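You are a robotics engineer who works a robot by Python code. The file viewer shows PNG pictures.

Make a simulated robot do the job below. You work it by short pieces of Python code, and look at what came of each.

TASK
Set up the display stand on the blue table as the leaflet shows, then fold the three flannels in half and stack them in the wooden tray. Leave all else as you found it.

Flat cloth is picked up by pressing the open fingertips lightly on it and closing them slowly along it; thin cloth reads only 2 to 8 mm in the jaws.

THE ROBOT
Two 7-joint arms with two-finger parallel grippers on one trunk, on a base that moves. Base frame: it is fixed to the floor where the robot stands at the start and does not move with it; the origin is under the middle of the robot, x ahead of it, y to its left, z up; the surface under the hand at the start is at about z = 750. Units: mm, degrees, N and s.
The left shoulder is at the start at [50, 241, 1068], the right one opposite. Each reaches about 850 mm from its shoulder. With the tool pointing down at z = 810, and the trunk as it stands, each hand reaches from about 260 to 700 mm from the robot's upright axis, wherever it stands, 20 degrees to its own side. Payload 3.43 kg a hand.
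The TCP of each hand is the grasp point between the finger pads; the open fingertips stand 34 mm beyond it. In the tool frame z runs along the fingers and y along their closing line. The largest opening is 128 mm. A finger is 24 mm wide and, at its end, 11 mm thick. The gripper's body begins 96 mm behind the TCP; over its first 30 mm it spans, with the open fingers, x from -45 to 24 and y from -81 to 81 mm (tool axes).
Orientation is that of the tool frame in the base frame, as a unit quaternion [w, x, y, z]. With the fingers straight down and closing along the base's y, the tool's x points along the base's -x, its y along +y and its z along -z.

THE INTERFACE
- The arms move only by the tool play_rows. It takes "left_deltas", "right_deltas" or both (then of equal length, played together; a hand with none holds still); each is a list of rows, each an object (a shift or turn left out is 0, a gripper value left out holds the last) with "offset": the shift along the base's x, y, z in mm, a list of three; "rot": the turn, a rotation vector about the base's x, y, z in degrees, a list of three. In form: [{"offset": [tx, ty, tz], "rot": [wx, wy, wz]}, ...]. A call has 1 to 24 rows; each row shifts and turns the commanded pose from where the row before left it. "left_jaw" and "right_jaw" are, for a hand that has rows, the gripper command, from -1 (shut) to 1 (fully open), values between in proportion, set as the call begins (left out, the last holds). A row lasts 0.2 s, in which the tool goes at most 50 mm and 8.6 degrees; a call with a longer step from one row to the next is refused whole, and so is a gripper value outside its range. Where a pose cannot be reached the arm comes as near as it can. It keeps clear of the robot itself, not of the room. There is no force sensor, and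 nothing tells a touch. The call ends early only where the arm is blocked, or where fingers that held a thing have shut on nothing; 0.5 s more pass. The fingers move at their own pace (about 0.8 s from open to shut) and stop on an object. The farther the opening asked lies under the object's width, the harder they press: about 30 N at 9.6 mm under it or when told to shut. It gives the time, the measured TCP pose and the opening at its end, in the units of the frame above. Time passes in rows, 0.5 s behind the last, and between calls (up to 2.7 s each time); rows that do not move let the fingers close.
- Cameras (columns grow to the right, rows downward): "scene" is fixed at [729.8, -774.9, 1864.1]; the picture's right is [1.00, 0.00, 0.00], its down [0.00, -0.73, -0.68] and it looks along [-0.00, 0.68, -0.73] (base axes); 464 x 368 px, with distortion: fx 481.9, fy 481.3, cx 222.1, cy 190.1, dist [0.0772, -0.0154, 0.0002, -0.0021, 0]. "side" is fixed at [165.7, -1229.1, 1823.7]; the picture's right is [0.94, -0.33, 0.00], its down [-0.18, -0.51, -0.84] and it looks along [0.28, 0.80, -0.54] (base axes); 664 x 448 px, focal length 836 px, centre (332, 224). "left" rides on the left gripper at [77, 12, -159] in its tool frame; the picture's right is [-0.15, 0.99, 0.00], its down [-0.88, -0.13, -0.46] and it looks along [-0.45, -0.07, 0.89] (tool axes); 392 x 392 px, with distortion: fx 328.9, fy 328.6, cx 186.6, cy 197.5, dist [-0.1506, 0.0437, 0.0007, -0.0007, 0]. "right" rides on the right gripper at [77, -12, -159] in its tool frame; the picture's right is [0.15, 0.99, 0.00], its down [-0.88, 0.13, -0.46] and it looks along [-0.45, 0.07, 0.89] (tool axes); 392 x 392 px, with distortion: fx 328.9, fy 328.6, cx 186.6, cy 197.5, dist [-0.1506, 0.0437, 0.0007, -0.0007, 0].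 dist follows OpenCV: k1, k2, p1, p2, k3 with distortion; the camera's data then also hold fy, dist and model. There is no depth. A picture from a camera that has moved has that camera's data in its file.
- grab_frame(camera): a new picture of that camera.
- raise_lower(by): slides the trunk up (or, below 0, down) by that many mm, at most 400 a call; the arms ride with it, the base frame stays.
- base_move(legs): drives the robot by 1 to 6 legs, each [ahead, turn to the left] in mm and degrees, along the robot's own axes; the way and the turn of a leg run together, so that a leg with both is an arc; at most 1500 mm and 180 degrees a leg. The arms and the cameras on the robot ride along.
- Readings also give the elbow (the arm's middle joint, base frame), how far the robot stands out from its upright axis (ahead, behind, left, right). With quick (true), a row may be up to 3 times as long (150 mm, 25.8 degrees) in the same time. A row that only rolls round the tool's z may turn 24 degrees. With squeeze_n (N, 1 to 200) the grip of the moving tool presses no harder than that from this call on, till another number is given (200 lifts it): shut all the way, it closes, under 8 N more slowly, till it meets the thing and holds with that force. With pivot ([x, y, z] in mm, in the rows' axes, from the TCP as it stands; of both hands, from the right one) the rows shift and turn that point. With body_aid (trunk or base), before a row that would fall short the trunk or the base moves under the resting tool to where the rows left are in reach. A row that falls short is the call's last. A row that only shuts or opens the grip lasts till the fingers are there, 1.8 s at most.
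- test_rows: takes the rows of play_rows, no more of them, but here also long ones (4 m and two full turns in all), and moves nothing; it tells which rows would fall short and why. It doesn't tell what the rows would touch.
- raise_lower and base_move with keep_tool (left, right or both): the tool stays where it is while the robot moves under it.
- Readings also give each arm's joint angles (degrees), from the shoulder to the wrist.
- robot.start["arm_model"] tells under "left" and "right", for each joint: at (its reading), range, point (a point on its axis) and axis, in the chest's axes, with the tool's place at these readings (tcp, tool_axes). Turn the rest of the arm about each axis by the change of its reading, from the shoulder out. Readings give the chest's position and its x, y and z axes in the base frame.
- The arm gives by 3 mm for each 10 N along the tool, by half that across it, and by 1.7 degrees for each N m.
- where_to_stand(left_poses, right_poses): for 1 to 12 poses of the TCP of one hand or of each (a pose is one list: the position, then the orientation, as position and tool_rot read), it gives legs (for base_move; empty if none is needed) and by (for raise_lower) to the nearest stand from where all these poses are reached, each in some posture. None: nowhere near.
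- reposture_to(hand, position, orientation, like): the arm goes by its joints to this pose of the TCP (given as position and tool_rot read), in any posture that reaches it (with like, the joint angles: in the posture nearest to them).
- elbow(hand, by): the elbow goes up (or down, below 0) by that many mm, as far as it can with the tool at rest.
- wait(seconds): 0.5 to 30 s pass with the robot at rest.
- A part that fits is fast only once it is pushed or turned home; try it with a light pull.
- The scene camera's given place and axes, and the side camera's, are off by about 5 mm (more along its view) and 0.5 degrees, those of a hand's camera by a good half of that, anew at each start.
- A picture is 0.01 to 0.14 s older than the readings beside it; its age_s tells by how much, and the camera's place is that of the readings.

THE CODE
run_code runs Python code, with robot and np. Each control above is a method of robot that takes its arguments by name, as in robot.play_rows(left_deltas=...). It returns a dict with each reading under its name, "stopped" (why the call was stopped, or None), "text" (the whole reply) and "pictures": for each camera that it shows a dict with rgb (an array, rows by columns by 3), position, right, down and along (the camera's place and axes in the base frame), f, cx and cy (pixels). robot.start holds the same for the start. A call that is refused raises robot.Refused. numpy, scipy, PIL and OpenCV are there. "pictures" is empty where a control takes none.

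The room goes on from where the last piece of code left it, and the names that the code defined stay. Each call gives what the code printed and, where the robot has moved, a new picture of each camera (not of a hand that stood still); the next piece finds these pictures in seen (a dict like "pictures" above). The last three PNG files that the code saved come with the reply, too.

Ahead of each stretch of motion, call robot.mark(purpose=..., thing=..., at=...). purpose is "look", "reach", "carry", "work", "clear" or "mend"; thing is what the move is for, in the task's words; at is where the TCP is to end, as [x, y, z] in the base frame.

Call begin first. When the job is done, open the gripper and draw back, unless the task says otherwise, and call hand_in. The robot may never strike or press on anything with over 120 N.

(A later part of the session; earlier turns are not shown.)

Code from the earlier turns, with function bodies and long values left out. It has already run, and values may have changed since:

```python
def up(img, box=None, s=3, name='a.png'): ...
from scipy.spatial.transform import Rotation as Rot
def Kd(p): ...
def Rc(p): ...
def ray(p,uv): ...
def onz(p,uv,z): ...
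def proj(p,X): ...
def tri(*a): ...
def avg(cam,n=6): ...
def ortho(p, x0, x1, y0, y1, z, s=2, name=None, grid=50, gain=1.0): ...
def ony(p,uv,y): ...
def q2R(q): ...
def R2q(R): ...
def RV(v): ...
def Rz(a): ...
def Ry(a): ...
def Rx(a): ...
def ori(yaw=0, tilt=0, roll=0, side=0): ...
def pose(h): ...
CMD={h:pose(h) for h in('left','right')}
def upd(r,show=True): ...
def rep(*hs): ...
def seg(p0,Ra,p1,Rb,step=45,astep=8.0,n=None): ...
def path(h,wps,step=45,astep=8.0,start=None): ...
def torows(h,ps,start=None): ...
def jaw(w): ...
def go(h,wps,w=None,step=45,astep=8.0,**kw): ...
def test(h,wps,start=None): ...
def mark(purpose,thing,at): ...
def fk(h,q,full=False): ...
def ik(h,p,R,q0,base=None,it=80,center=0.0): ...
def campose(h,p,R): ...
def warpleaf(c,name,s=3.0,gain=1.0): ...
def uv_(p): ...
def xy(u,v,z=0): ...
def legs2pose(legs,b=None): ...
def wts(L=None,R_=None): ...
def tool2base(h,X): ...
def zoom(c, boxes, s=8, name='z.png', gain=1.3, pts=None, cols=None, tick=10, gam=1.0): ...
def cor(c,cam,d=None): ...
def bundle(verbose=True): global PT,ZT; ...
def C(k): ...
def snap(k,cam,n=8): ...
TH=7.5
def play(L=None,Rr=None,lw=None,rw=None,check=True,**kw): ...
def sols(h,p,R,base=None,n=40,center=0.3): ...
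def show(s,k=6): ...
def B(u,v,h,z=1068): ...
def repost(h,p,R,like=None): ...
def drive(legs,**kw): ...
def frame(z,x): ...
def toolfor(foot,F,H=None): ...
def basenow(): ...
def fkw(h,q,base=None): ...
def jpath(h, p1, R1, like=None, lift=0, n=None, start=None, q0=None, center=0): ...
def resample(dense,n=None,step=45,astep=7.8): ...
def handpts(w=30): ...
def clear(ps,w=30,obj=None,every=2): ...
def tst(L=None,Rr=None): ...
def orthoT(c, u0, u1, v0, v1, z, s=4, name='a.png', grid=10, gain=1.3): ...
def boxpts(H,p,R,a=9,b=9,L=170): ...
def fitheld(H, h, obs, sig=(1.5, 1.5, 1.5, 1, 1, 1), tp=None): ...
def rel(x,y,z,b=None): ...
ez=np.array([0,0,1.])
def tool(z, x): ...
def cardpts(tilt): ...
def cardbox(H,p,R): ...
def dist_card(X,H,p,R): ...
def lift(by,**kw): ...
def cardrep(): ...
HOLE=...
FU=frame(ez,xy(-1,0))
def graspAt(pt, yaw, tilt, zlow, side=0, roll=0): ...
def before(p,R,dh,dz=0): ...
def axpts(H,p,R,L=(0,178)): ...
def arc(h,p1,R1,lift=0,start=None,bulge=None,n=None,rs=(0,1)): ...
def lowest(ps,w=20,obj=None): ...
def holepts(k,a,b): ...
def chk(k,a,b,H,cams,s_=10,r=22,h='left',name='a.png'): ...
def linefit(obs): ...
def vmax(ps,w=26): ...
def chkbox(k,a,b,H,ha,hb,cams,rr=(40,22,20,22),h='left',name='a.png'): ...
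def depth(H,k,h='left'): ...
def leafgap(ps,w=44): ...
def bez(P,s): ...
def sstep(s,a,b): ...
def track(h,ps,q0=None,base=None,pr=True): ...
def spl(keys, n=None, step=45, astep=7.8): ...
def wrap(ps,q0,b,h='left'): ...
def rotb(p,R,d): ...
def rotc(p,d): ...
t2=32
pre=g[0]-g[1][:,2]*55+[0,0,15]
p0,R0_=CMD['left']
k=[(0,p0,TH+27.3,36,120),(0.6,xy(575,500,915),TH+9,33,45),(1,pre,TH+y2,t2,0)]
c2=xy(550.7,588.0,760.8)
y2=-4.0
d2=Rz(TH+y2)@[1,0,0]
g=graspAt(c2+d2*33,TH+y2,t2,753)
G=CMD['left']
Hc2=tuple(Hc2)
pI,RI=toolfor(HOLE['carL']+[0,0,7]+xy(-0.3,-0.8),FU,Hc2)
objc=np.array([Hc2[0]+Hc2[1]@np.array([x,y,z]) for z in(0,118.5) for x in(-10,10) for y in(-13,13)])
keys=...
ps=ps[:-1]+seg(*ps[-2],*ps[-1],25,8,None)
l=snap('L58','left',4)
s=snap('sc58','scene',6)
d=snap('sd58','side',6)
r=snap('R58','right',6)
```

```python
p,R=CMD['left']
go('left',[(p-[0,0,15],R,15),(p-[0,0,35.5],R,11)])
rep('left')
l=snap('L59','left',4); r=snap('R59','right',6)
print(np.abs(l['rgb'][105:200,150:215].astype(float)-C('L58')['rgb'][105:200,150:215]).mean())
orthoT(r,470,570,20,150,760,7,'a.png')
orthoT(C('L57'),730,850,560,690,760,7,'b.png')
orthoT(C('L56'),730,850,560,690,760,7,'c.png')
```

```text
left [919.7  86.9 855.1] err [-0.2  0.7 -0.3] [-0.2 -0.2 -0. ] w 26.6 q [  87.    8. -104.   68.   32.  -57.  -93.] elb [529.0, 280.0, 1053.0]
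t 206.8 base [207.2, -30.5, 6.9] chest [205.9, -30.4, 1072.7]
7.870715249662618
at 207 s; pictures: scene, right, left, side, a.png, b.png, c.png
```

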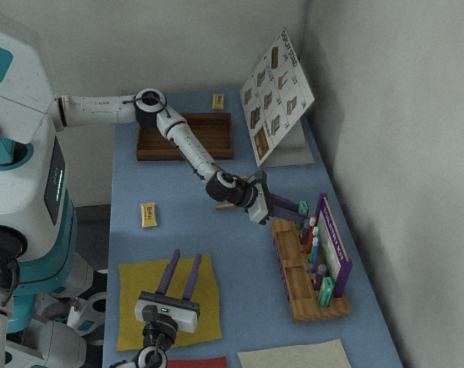

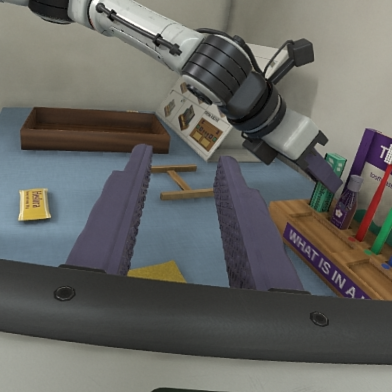

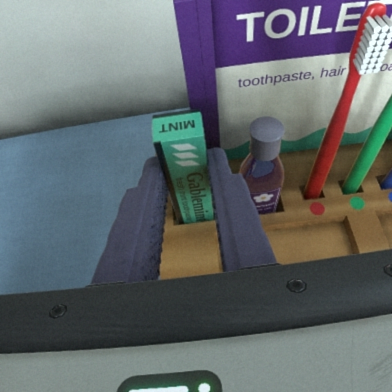

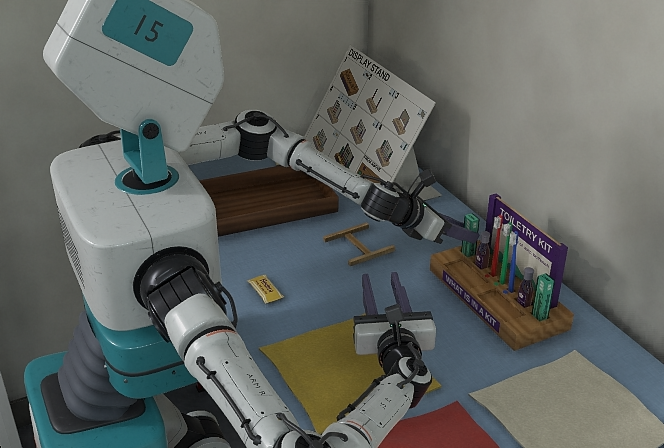

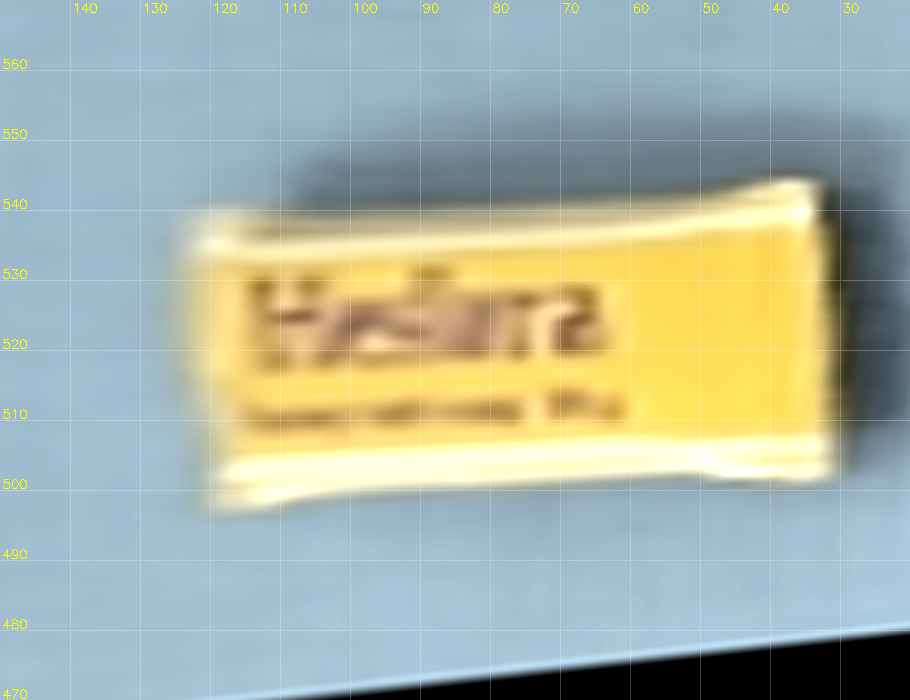

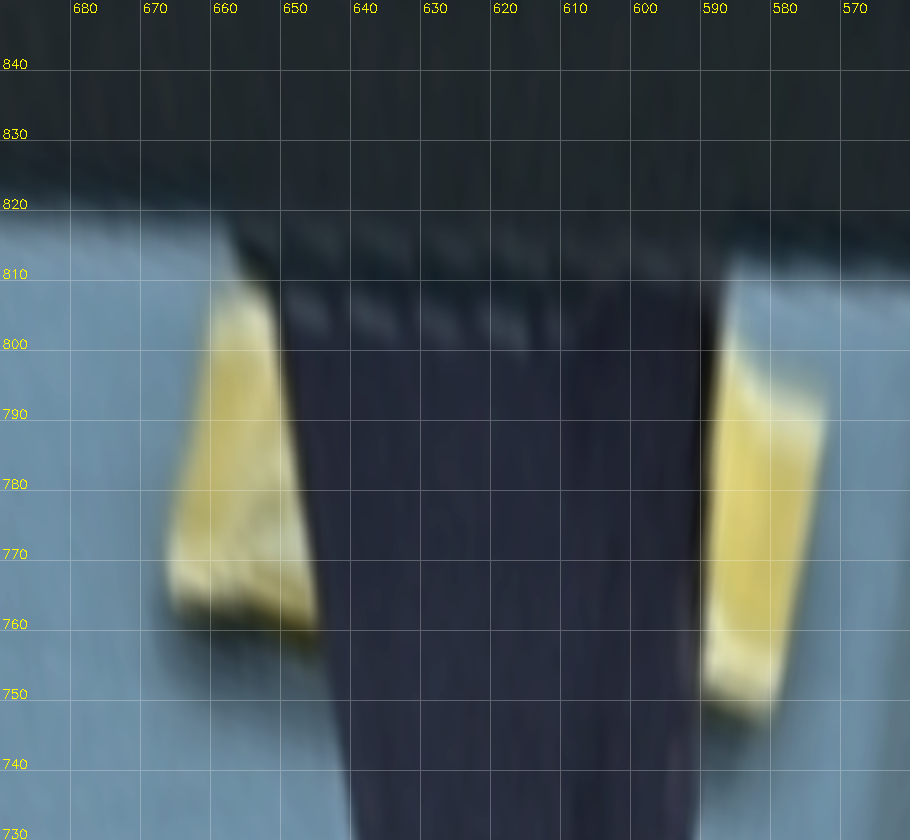

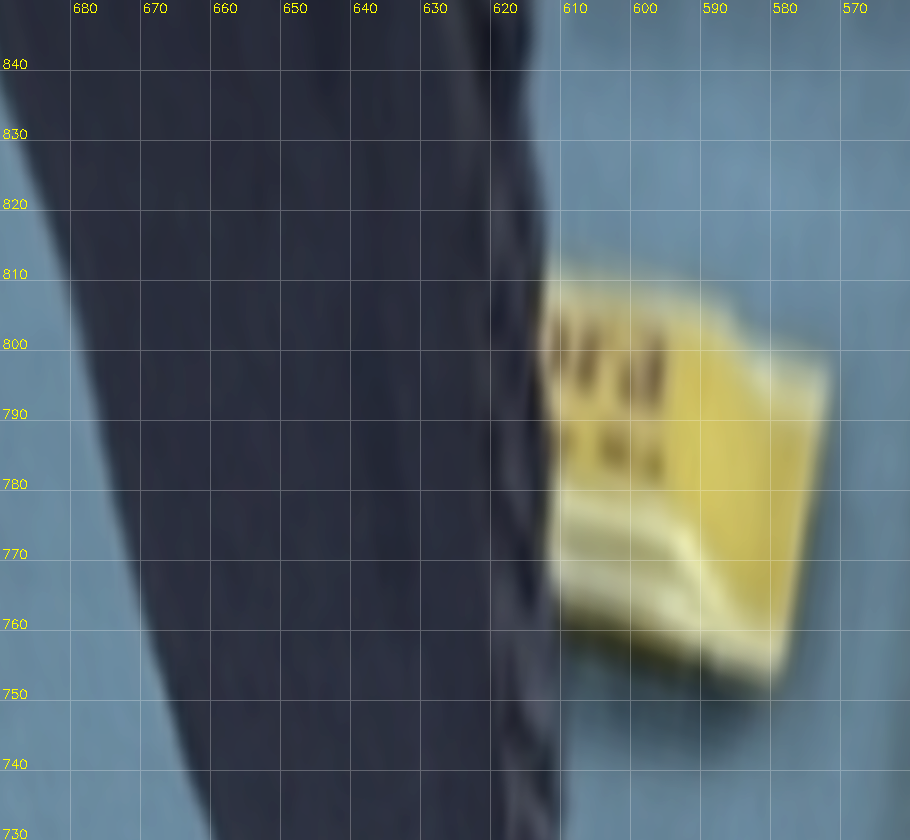

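```python
s1=xy(521,87); s2=xy(791,623)
p0,R0_=CMD['left']
ts2=36; g2=graspAt(s2,TH-9,ts2,753); pre2=g2[0]-g2[1][:,2]*50+[0,0,12]
k=[(0,p0,TH,58,180),(0.12,p0-R0_[:,2]*60+[0,0,5],TH,58,180),(0.4,xy(790,170,940),TH,52,125),(0.75,xy(745,470,915),TH-4,42,40),(1,pre2,TH-9,ts2,0)]
PL=spl(k); print(len(PL)); clear(PL,106,every=3); print(leafgap(PL,106)); track('left',PL); tst(L=PL+[g2])
ts1=15; g1=graspAt(s1,TH+2.5,ts1,753); pre1=g1[0]-g1[1][:,2]*55
PR=arc('right',pre1,g1[1],lift=25); print(len(PR)); clear(PR,106,every=3); track('right',PR+[g1]); tst(Rr=PR+[g1])
```

```text
25
 0 tcp uv [889. -37.] z 881 | hand zmin 853 umax 923 v -117..44
 3 tcp uv [827.  33.] z 921 | hand zmin 879 umax 870 v -57..117
 6 tcp uv [804. 115.] z 936 | hand zmin 877 umax 858 v 23..207
 9 tcp uv [784. 196.] z 939 | hand zmin 871 umax 846 v 118..302
12 tcp uv [767. 275.] z 936 | hand zmin 867 umax 832 v 222..382
15 tcp uv [754. 356.] z 929 | hand zmin 861 umax 821 v 291..467
18 tcp uv [746. 438.] z 919 | hand zmin 858 umax 809 v 356..547
21 tcp uv [746. 528.] z 898 | hand zmin 850 umax 799 v 441..619
24 tcp uv [752. 629.] z 840 | hand zmin 806 umax 789 v 552..723
117.91818647822886
0 [ 88.  13. -99.  80.  30. -66. -93.] err 0.0 marg 36 elb [ 526.  302. 1057.]
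3 [ 86.  30. -88. 104.  31. -78. -82.] err 0.0 marg 37 elb [ 488.  384. 1053.]
6 [ 82.  45. -80. 114.  36. -77. -68.] err 0.0 marg 30 elb [ 433.  447. 1046.]
9 [ 79.  60. -73. 119.  44. -72. -55.] err 0.0 marg 25 elb [ 367.  491. 1044.]
12 [ 74.  73. -68. 118.  53. -64. -45.] err 0.0 marg 26 elb [ 300.  516. 1049.]
15 [ 69.  83. -64. 112.  66. -56. -39.] err 0.0 marg 32 elb [ 247.  525. 1061.]
18 [ 66.  88. -62. 100.  82. -52. -37.] err 0.0 marg 44 elb [ 221.  525. 1069.]
21 [ 63.  85. -60.  79.  96. -54. -39.] err 0.0 marg 61 elb [ 233.  525. 1063.]
24 [ 65.  68. -53.  36. 100. -66. -49.] err 0.0 marg 34 elb [ 315.  510. 1030.]
every row is in reach
19
 0 tcp uv [ 611. -214.] z 934 | hand zmin 888 umax 683 v -496..-164
 3 tcp uv [ 594. -164.] z 930 | hand zmin 891 umax 671 v -446..-126
 6 tcp uv [ 577. -114.] z 923 | hand zmin 869 umax 668 v -381..-64
 9 tcp uv [560. -64.] z 911 | hand zmin 851 umax 652 v -296..-1
12 tcp uv [543. -14.] z 892 | hand zmin 835 umax 620 v -191..56
15 tcp uv [526.  36.] z 868 | hand zmin 822 umax 576 v -81..109
18 tcp uv [510.  87.] z 842 | hand zmin 807 umax 531 v 3..168
0 [  27.   78.  -45.  118.  -11.   37. -107.] err 0.0 marg 26 elb [ 370. -556. 1008.]
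3 [ 44.  70. -52. 121. -43.  42. -87.] err 0.0 marg 23 elb [ 412. -537.  994.]
6 [ 59.  59. -60. 123. -66.  51. -73.] err 0.0 marg 21 elb [ 472. -499.  991.]
9 [ 73.  44. -69. 123. -81.  62. -66.] err 0.0 marg 21 elb [ 536. -437. 1011.]
12 [ 87.  26. -81. 119. -89.  70. -62.] err 0.0 marg 25 elb [ 584. -349. 1060.]
15 [ 99.   6. -93. 111. -91.  74. -63.] err 0.0 marg 29 elb [ 592. -238. 1120.]
18 [ 105.  -17. -100.   98.  -92.   80.  -69.] err 0.0 marg 6 elb [ 554. -124. 1145.]
19 [  97.  -17. -104.   95.  -99.   78.  -69.] err 0.0 marg 6 elb [ 560. -121. 1102.]
every row is in reach
at 207 s; pictures: scene, side
```

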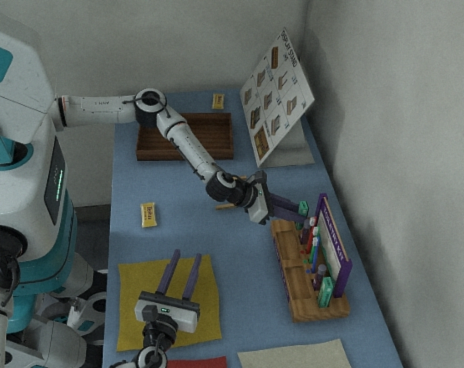

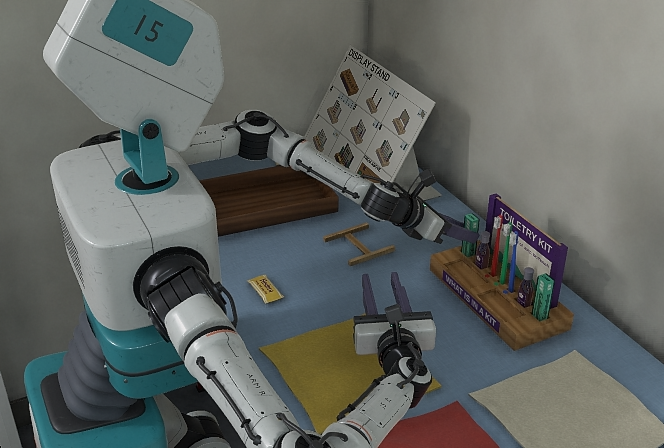

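```python
cs=[C('sc55'),C('sd55'),C('R55')]
X=np.array([xy(1109,v,z) for v in (710,730,750) for z in (1000,1050,1100,1150,1200)])
uv=[proj(c,X) for c in cs]
bx=[]
for u in uv:
    m=u.mean(0); bx.append((m[0]-35,max(m[1]-55,0),m[0]+35,max(m[1]-55,0)+110))
zoom(cs,bx,7,'a.png',2.0,uv)
print(uv[2].round())
orthoT(C('L56'),450,900,600,800,751.3,2.5,'b.png',20)
```

```text
[[226.  42.]
 [229.  27.]
 [231.  12.]
 [234.  -4.]
 [237. -20.]
 [223.  42.]
 [226.  27.]
 [229.  12.]
 [231.  -4.]
 [234. -20.]
 [221.  41.]
 [223.  27.]
 [226.  12.]
 [229.  -4.]
 [231. -19.]]
at 207 s; pictures: a.png, b.png
```

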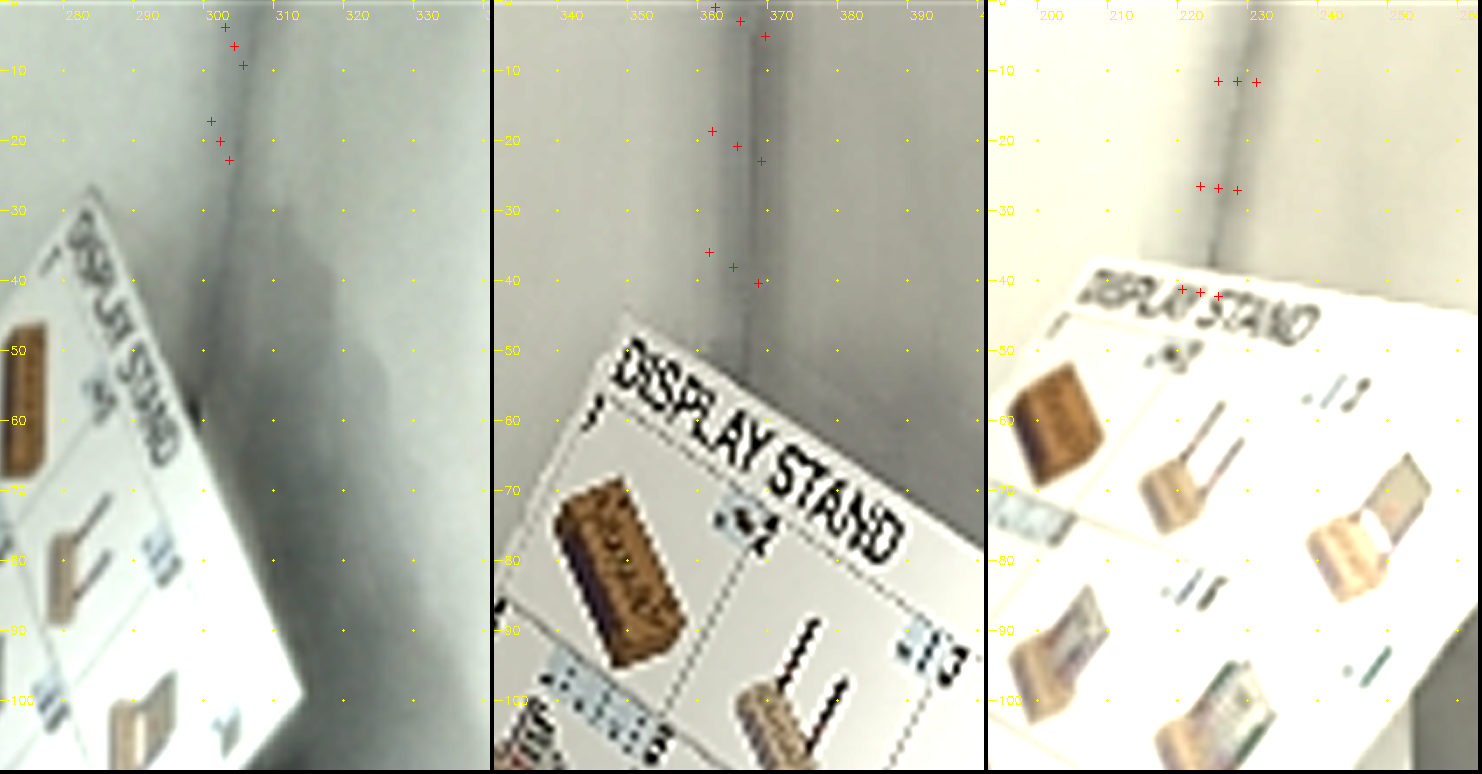

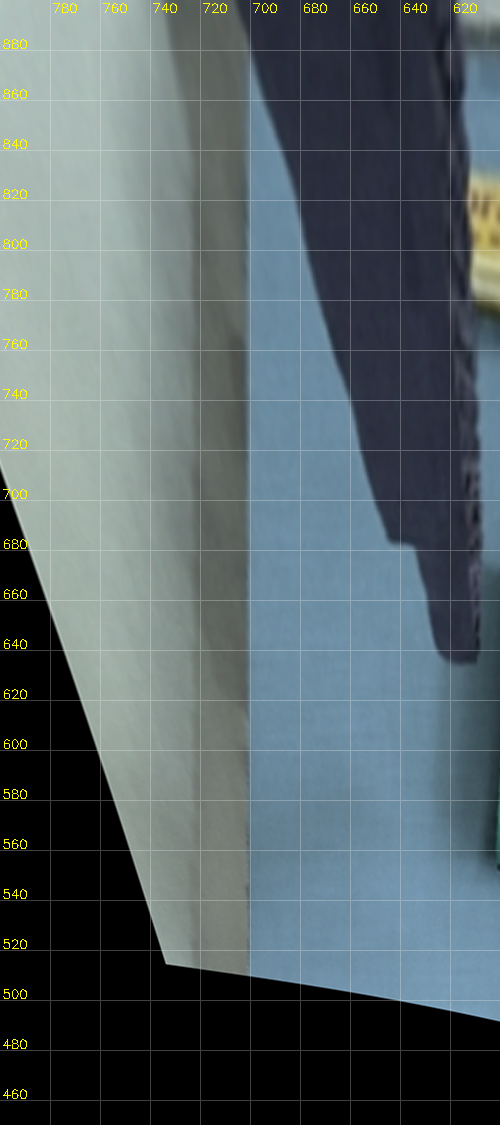

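```python
g2=graspAt(xy(788,614),TH-6,ts2,753); pre2=g2[0]-g2[1][:,2]*50+[0,0,12]+xy(0,-3)
k=[(0,p0,TH,58,180),(0.12,p0-R0_[:,2]*60+[0,0,5],TH,58,180),(0.4,xy(790,170,940),TH,52,125),(0.75,xy(745,470,915),TH-3,42,40),(1,pre2,TH-6,ts2,0)]
PL=spl(k); print(len(PL)); clear(PL[-3:],120,every=1)
mark('clear','toothpaste carton',PL[2][0])
play(L=[CMD['left']]*2,lw=35)
play(L=PL[:3])
mark('reach','soaps',pre2)
n=len(PL)-3
PR=arc('right',pre1,g1[1],lift=25,n=n)
play(L=PL[3:],Rr=PR,lw=120,rw=112)
rep()
l=snap('L60','left',8); r=snap('R60','right',8)
orthoT(l,730,850,550,690,756,7,'a.png'); orthoT(r,465,580,20,160,756,7,'b.png')
zoom([l,r],[(90,60,300,200),(90,60,300,200)],4.5,'c.png',1.3)
```

```text
25
 0 tcp uv [745. 556.] z 882 | hand zmin 838 umax 793 v 469..646
 1 tcp uv [746. 585.] z 863 | hand zmin 824 umax 788 v 502..676
 2 tcp uv [749. 615.] z 840 | hand zmin 806 umax 783 v 533..705
left [661.5 707.3 840.1] err [-0.4 -0.3  0.1] [-0.1  0.1 -0.1] w 119.7 q [ 77.  75. -81.  48. 112. -56. -40.] elb [287.0, 519.0, 1055.0]
right [493.5 151.3 842.2] err [-0.4 -1.   0.1] [-0.3 -0.2 -0.2] w 112.3 q [ 96. -15. -95.  98. -99.  89. -69.] elb [562.9, -126.0, 1104.0]
t 213.8 base [207.2, -30.5, 6.8] chest [205.9, -30.7, 1073.9]
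at 214 s; pictures: scene, right, left, side, a.png, b.png, c.png
```

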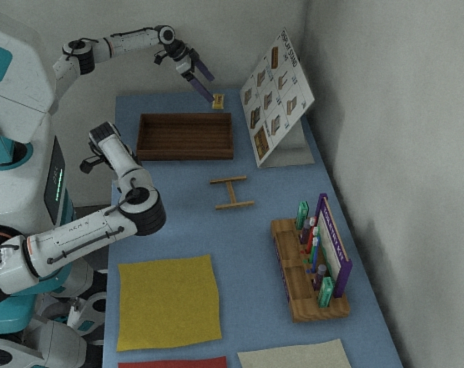

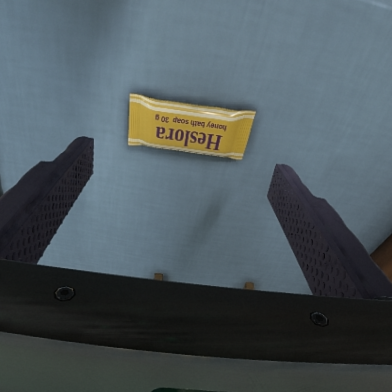

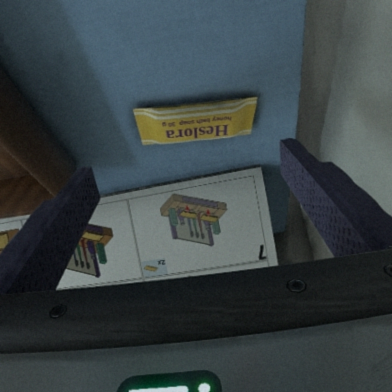

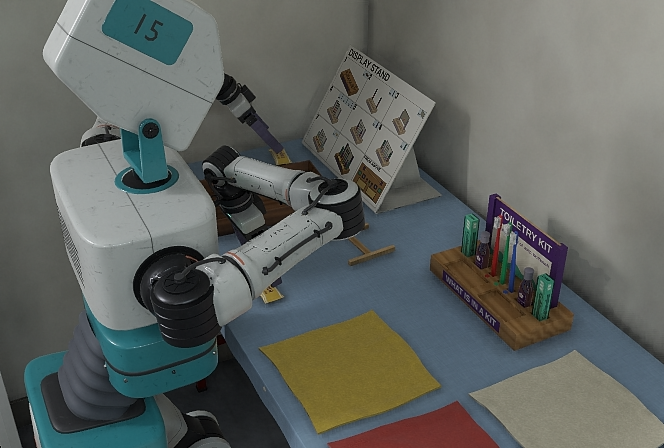

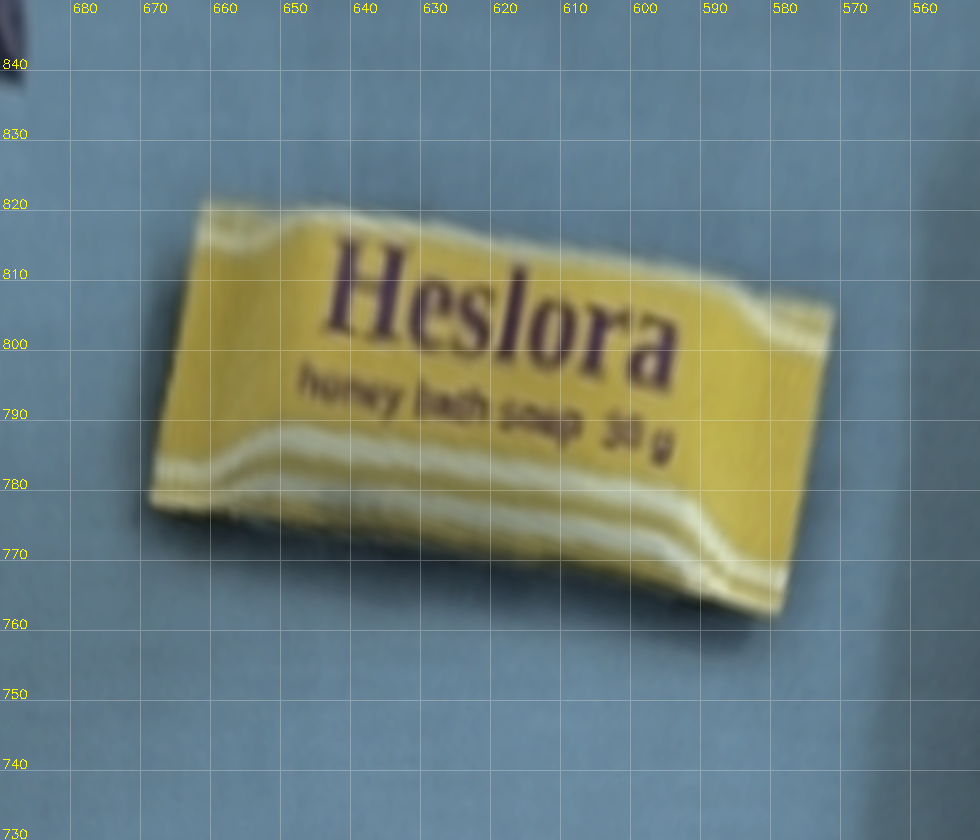

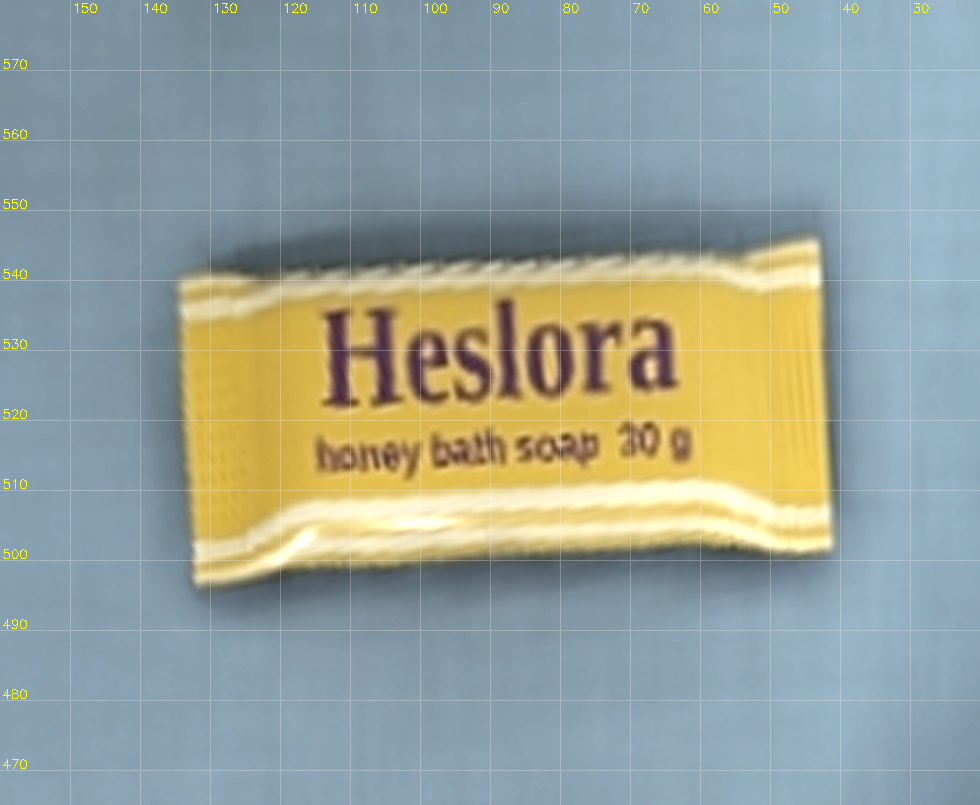

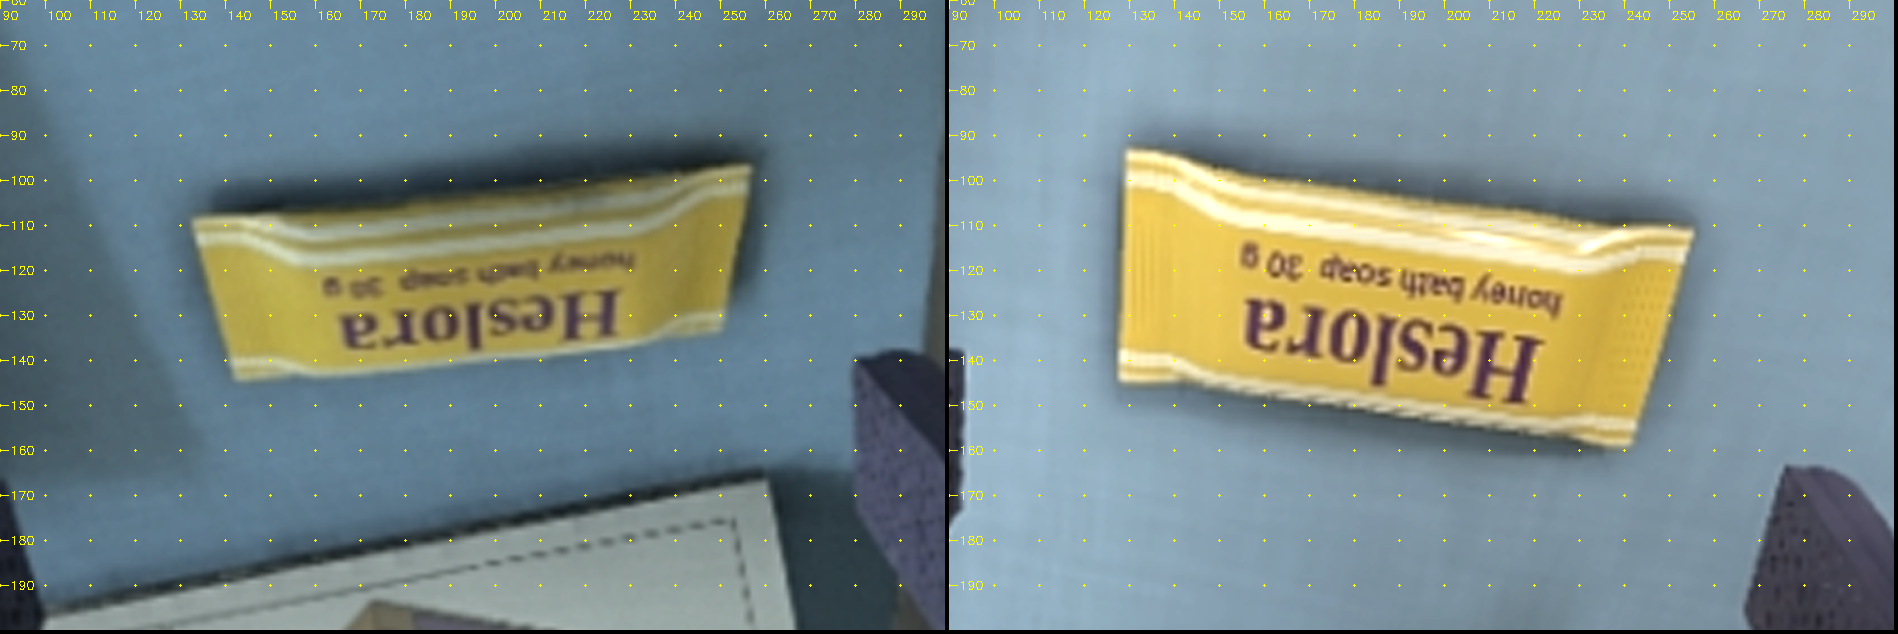

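```python
s1=xy(521.3,87.8); ys1=3.2; s2=xy(792.5,619.7); ys2=-9.8
g1=graspAt(s1+Rz(TH+ys1)@[-6,0,0],TH+ys1,ts1,751.3)
g2=graspAt(s2+Rz(TH+ys2)@[-1,-6,0],TH+ys2,ts2,750.5)
clear([g2],120); tst(L=[g2],Rr=[g1])
mark('reach','soaps',g1[0])
def two(h,g):
    p,R=CMD[h]; return path(h,[(g[0]+(p-g[0])*0.3,g[1],45,2),(g[0]+(p-g[0])*0.08,g[1],45,1),(g[0],g[1],45,1)])
play(L=two('left',g2),Rr=two('right',g1))
rep()
l=snap('L61','left',4); r=snap('R61','right',4)
zoom([l,r],[(40,60,340,240),(40,60,340,240)],3.2,'c.png',1.3)
```

```text
0 tcp uv [780. 616.] z 785 | hand zmin 751 umax 819 v 535..711
every row is in reach
left [692.1 712.4 784.8] err [-1.2  0.1 -0.3] [-0.1  0.   0.1] w 119.7 q [ 73.  58. -76.  18. 119. -60. -61.] elb [368.0, 486.0, 1024.0]
right [501.8 154.  787. ] err [-0.4 -0.5 -0.2] [-0.3 -0.3 -0.4] w 112.3 q [  91.  -16. -102.   95. -104.   83.  -70.] elb [563.0, -123.0, 1077.0]
t 215.0 base [207.2, -30.5, 6.9] chest [205.8, -30.5, 1073.9]
at 215 s; pictures: scene, right, left, side, c.png
```

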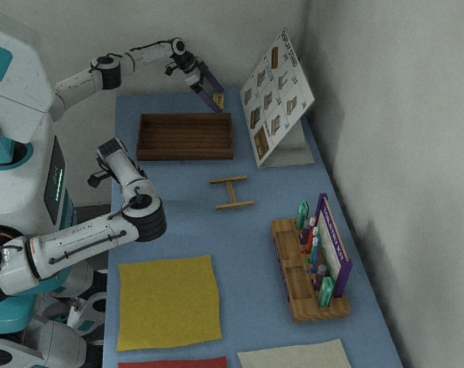

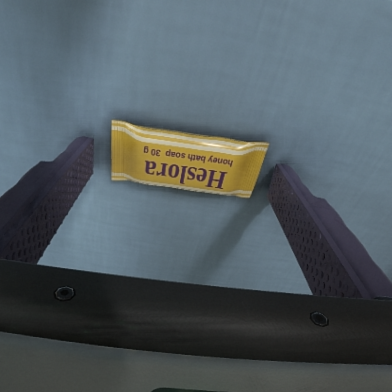

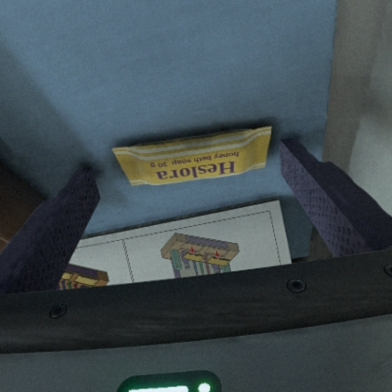

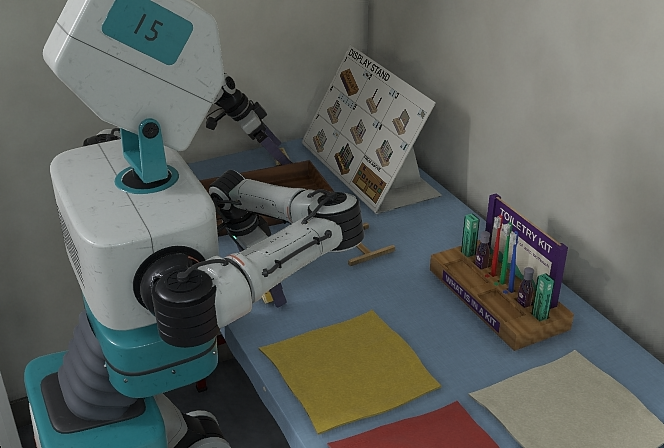

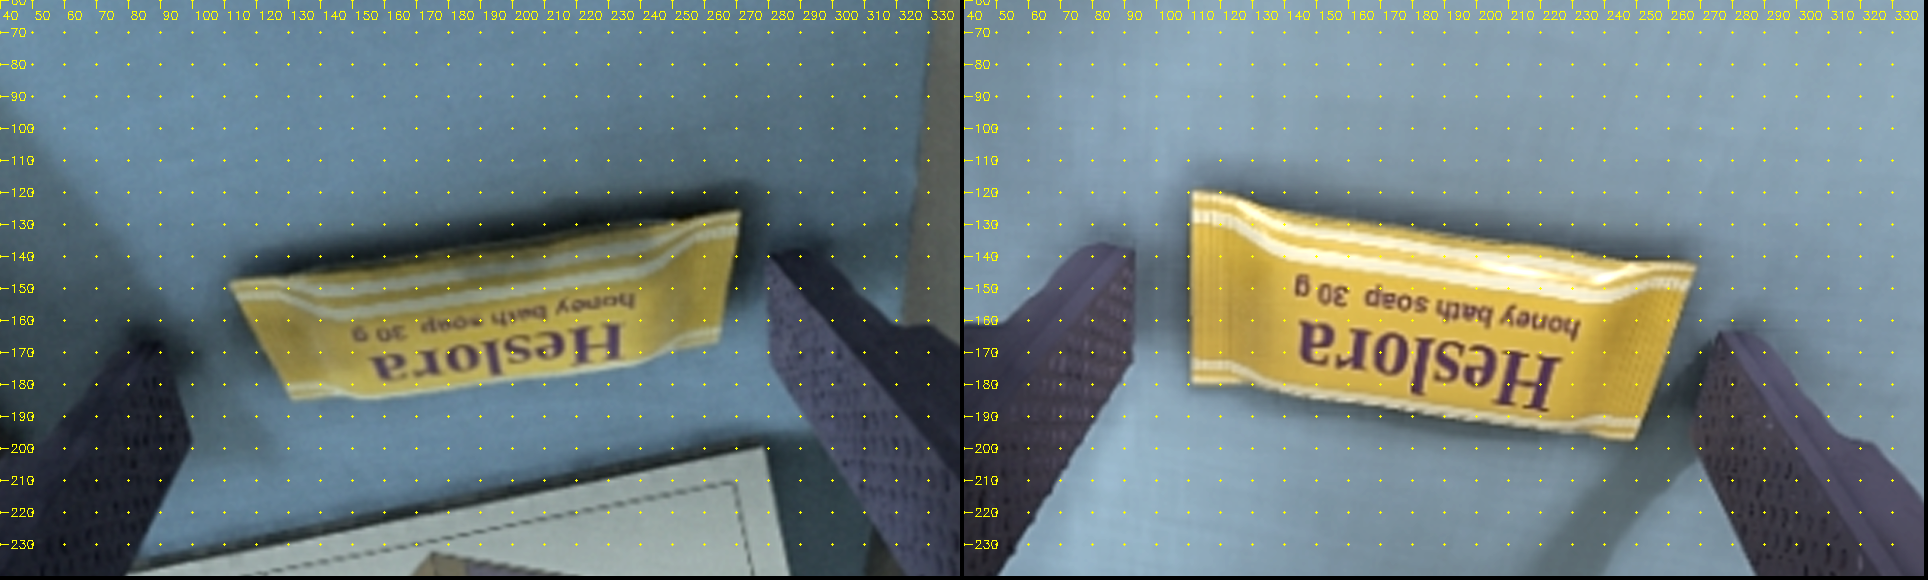

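```python
play(L=[CMD['left']]*5,Rr=[CMD['right']]*5,lw=0,rw=0,squeeze_n=9)
rep()
l=snap('L62','left',6); r=snap('R62','right',6)
zoom([l,r],[(40,60,340,240),(40,60,340,240)],3.2,'c.png',1.3)
orthoT(l,745,840,550,680,755,7,'a.png'); orthoT(r,475,570,25,155,755,7,'b.png')
```

```text
left [692.5 712.5 785.1] err [-0.8  0.2  0. ] [-0.1  0.   0.1] w 89.2 q [ 73.  58. -76.  18. 119. -60. -60.] elb [369.0, 486.0, 1024.0]
right [501.9 153.9 787. ] err [-0.3 -0.6 -0.2] [-0.3  0.2  0.3] w 89.2 q [  91.  -16. -102.   95. -104.   83.  -70.] elb [563.0, -124.0, 1077.0]
t 218.3 base [207.2, -30.5, 6.9] chest [205.9, -30.5, 1073.9]
at 218 s; pictures: scene, right, left, side, c.png, a.png, b.png
```

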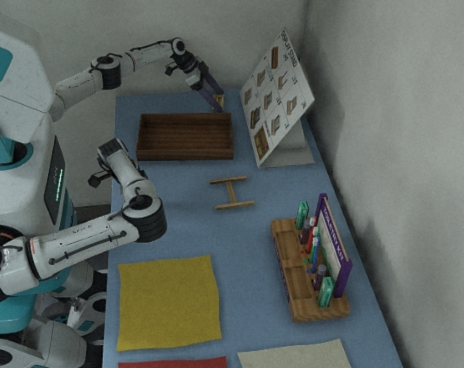

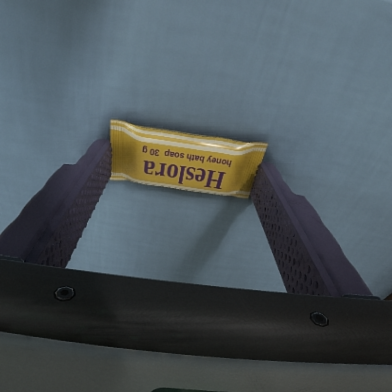

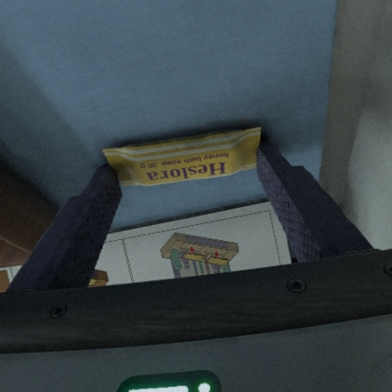

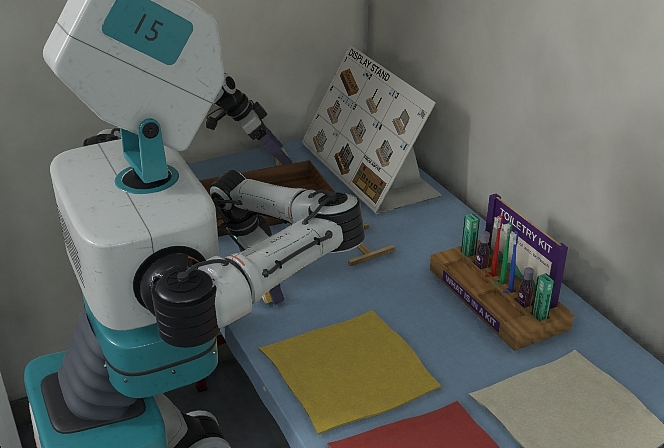

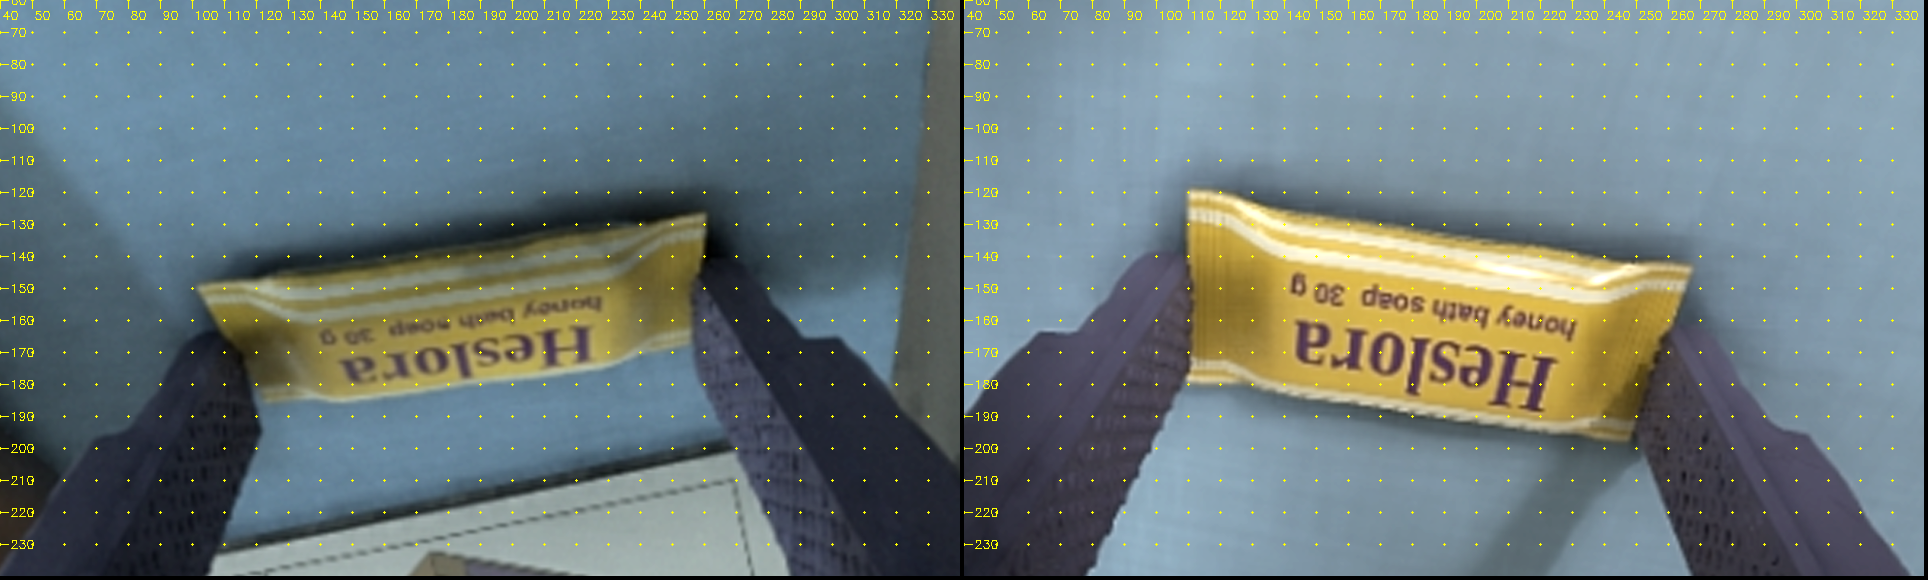

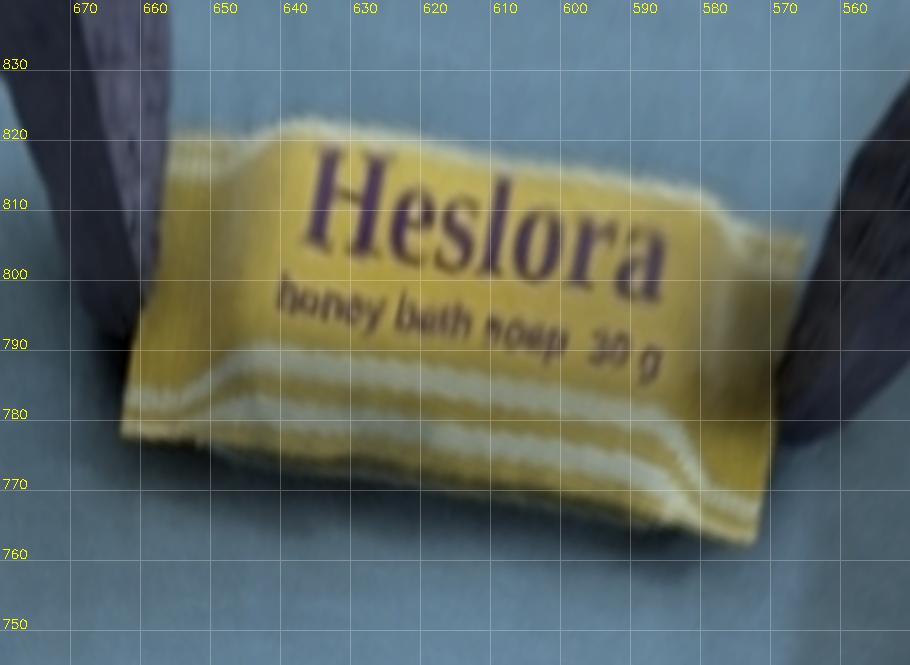

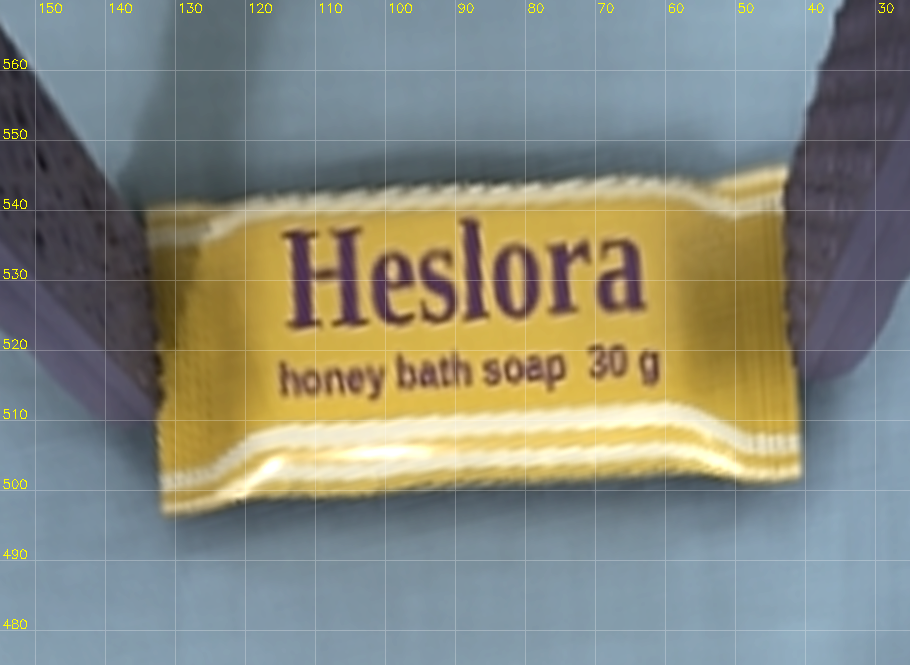

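```python
rep()
def heldsoap(h,c,yaw):
    p,R=pose(h); return (R.T@(xy(c[0],c[1],ZT)-p), R.T@Rz(TH+yaw))
if CMD['right'][0][2]<800:
    HsL=heldsoap('left',(791.9,613.8),-9.6); HsR=heldsoap('right',(521.4,87.45),3.1); print(HsL[0],HsR[0])
    mark('carry','soaps',xy(903.5,-215,825))
    pl,Rl=CMD['left']; pr,Rr_=CMD['right']
    play(L=path('left',[(pl+xy(-2,-2,12),Rl,45,1),(pl+xy(-8,-12,45),Rl,45,1)]),Rr=path('right',[(pr+xy(1,-1,12),Rr_,45,1),(pr+xy(14,-12,42),Rr_,45,1)]))
rep()
l=snap('L63','left',4); r=snap('R63','right',4)
zoom([l,r],[(40,60,340,240),(40,60,340,240)],3.2,'c.png',1.3)
```

```text
left [692.5 712.5 785.1] err [-0.8  0.2  0. ] [-0.1  0.   0.1] w 89.2 q [ 73.  58. -76.  18. 119. -60. -60.] elb [369.0, 486.0, 1024.0]
right [501.9 153.9 787. ] err [-0.3 -0.6 -0.2] [-0.3  0.2  0.3] w 89.2 q [  91.  -16. -102.   95. -104.   83.  -70.] elb [563.0, -124.0, 1077.0]
t 218.3 base [207.2, -30.5, 6.9] chest [205.9, -30.5, 1073.9]
[ 9.72114034e+00 -3.08577737e-02  3.46803730e+01] [ 5.48420715  0.31669785 35.44101378]
left [686.2 699.8 830. ] err [-0.8  0.4 -0.1] [-0.   0.1  0.1] w 89.2 q [ 76.  68. -78.  39. 113. -59. -47.] elb [321.0, 509.0, 1046.0]
right [517.5 143.5 829.4] err [-0.2 -0.9  0.2] [-0.3  0.2  0.3] w 89.2 q [  96.  -12.  -97.   97. -100.   86.  -73.] elb [570.0, -142.0, 1100.1]
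t 219.3 base [207.3, -30.5, 6.9] chest [206.0, -30.4, 1073.9]
at 219 s; pictures: scene, right, left, side, c.png
```

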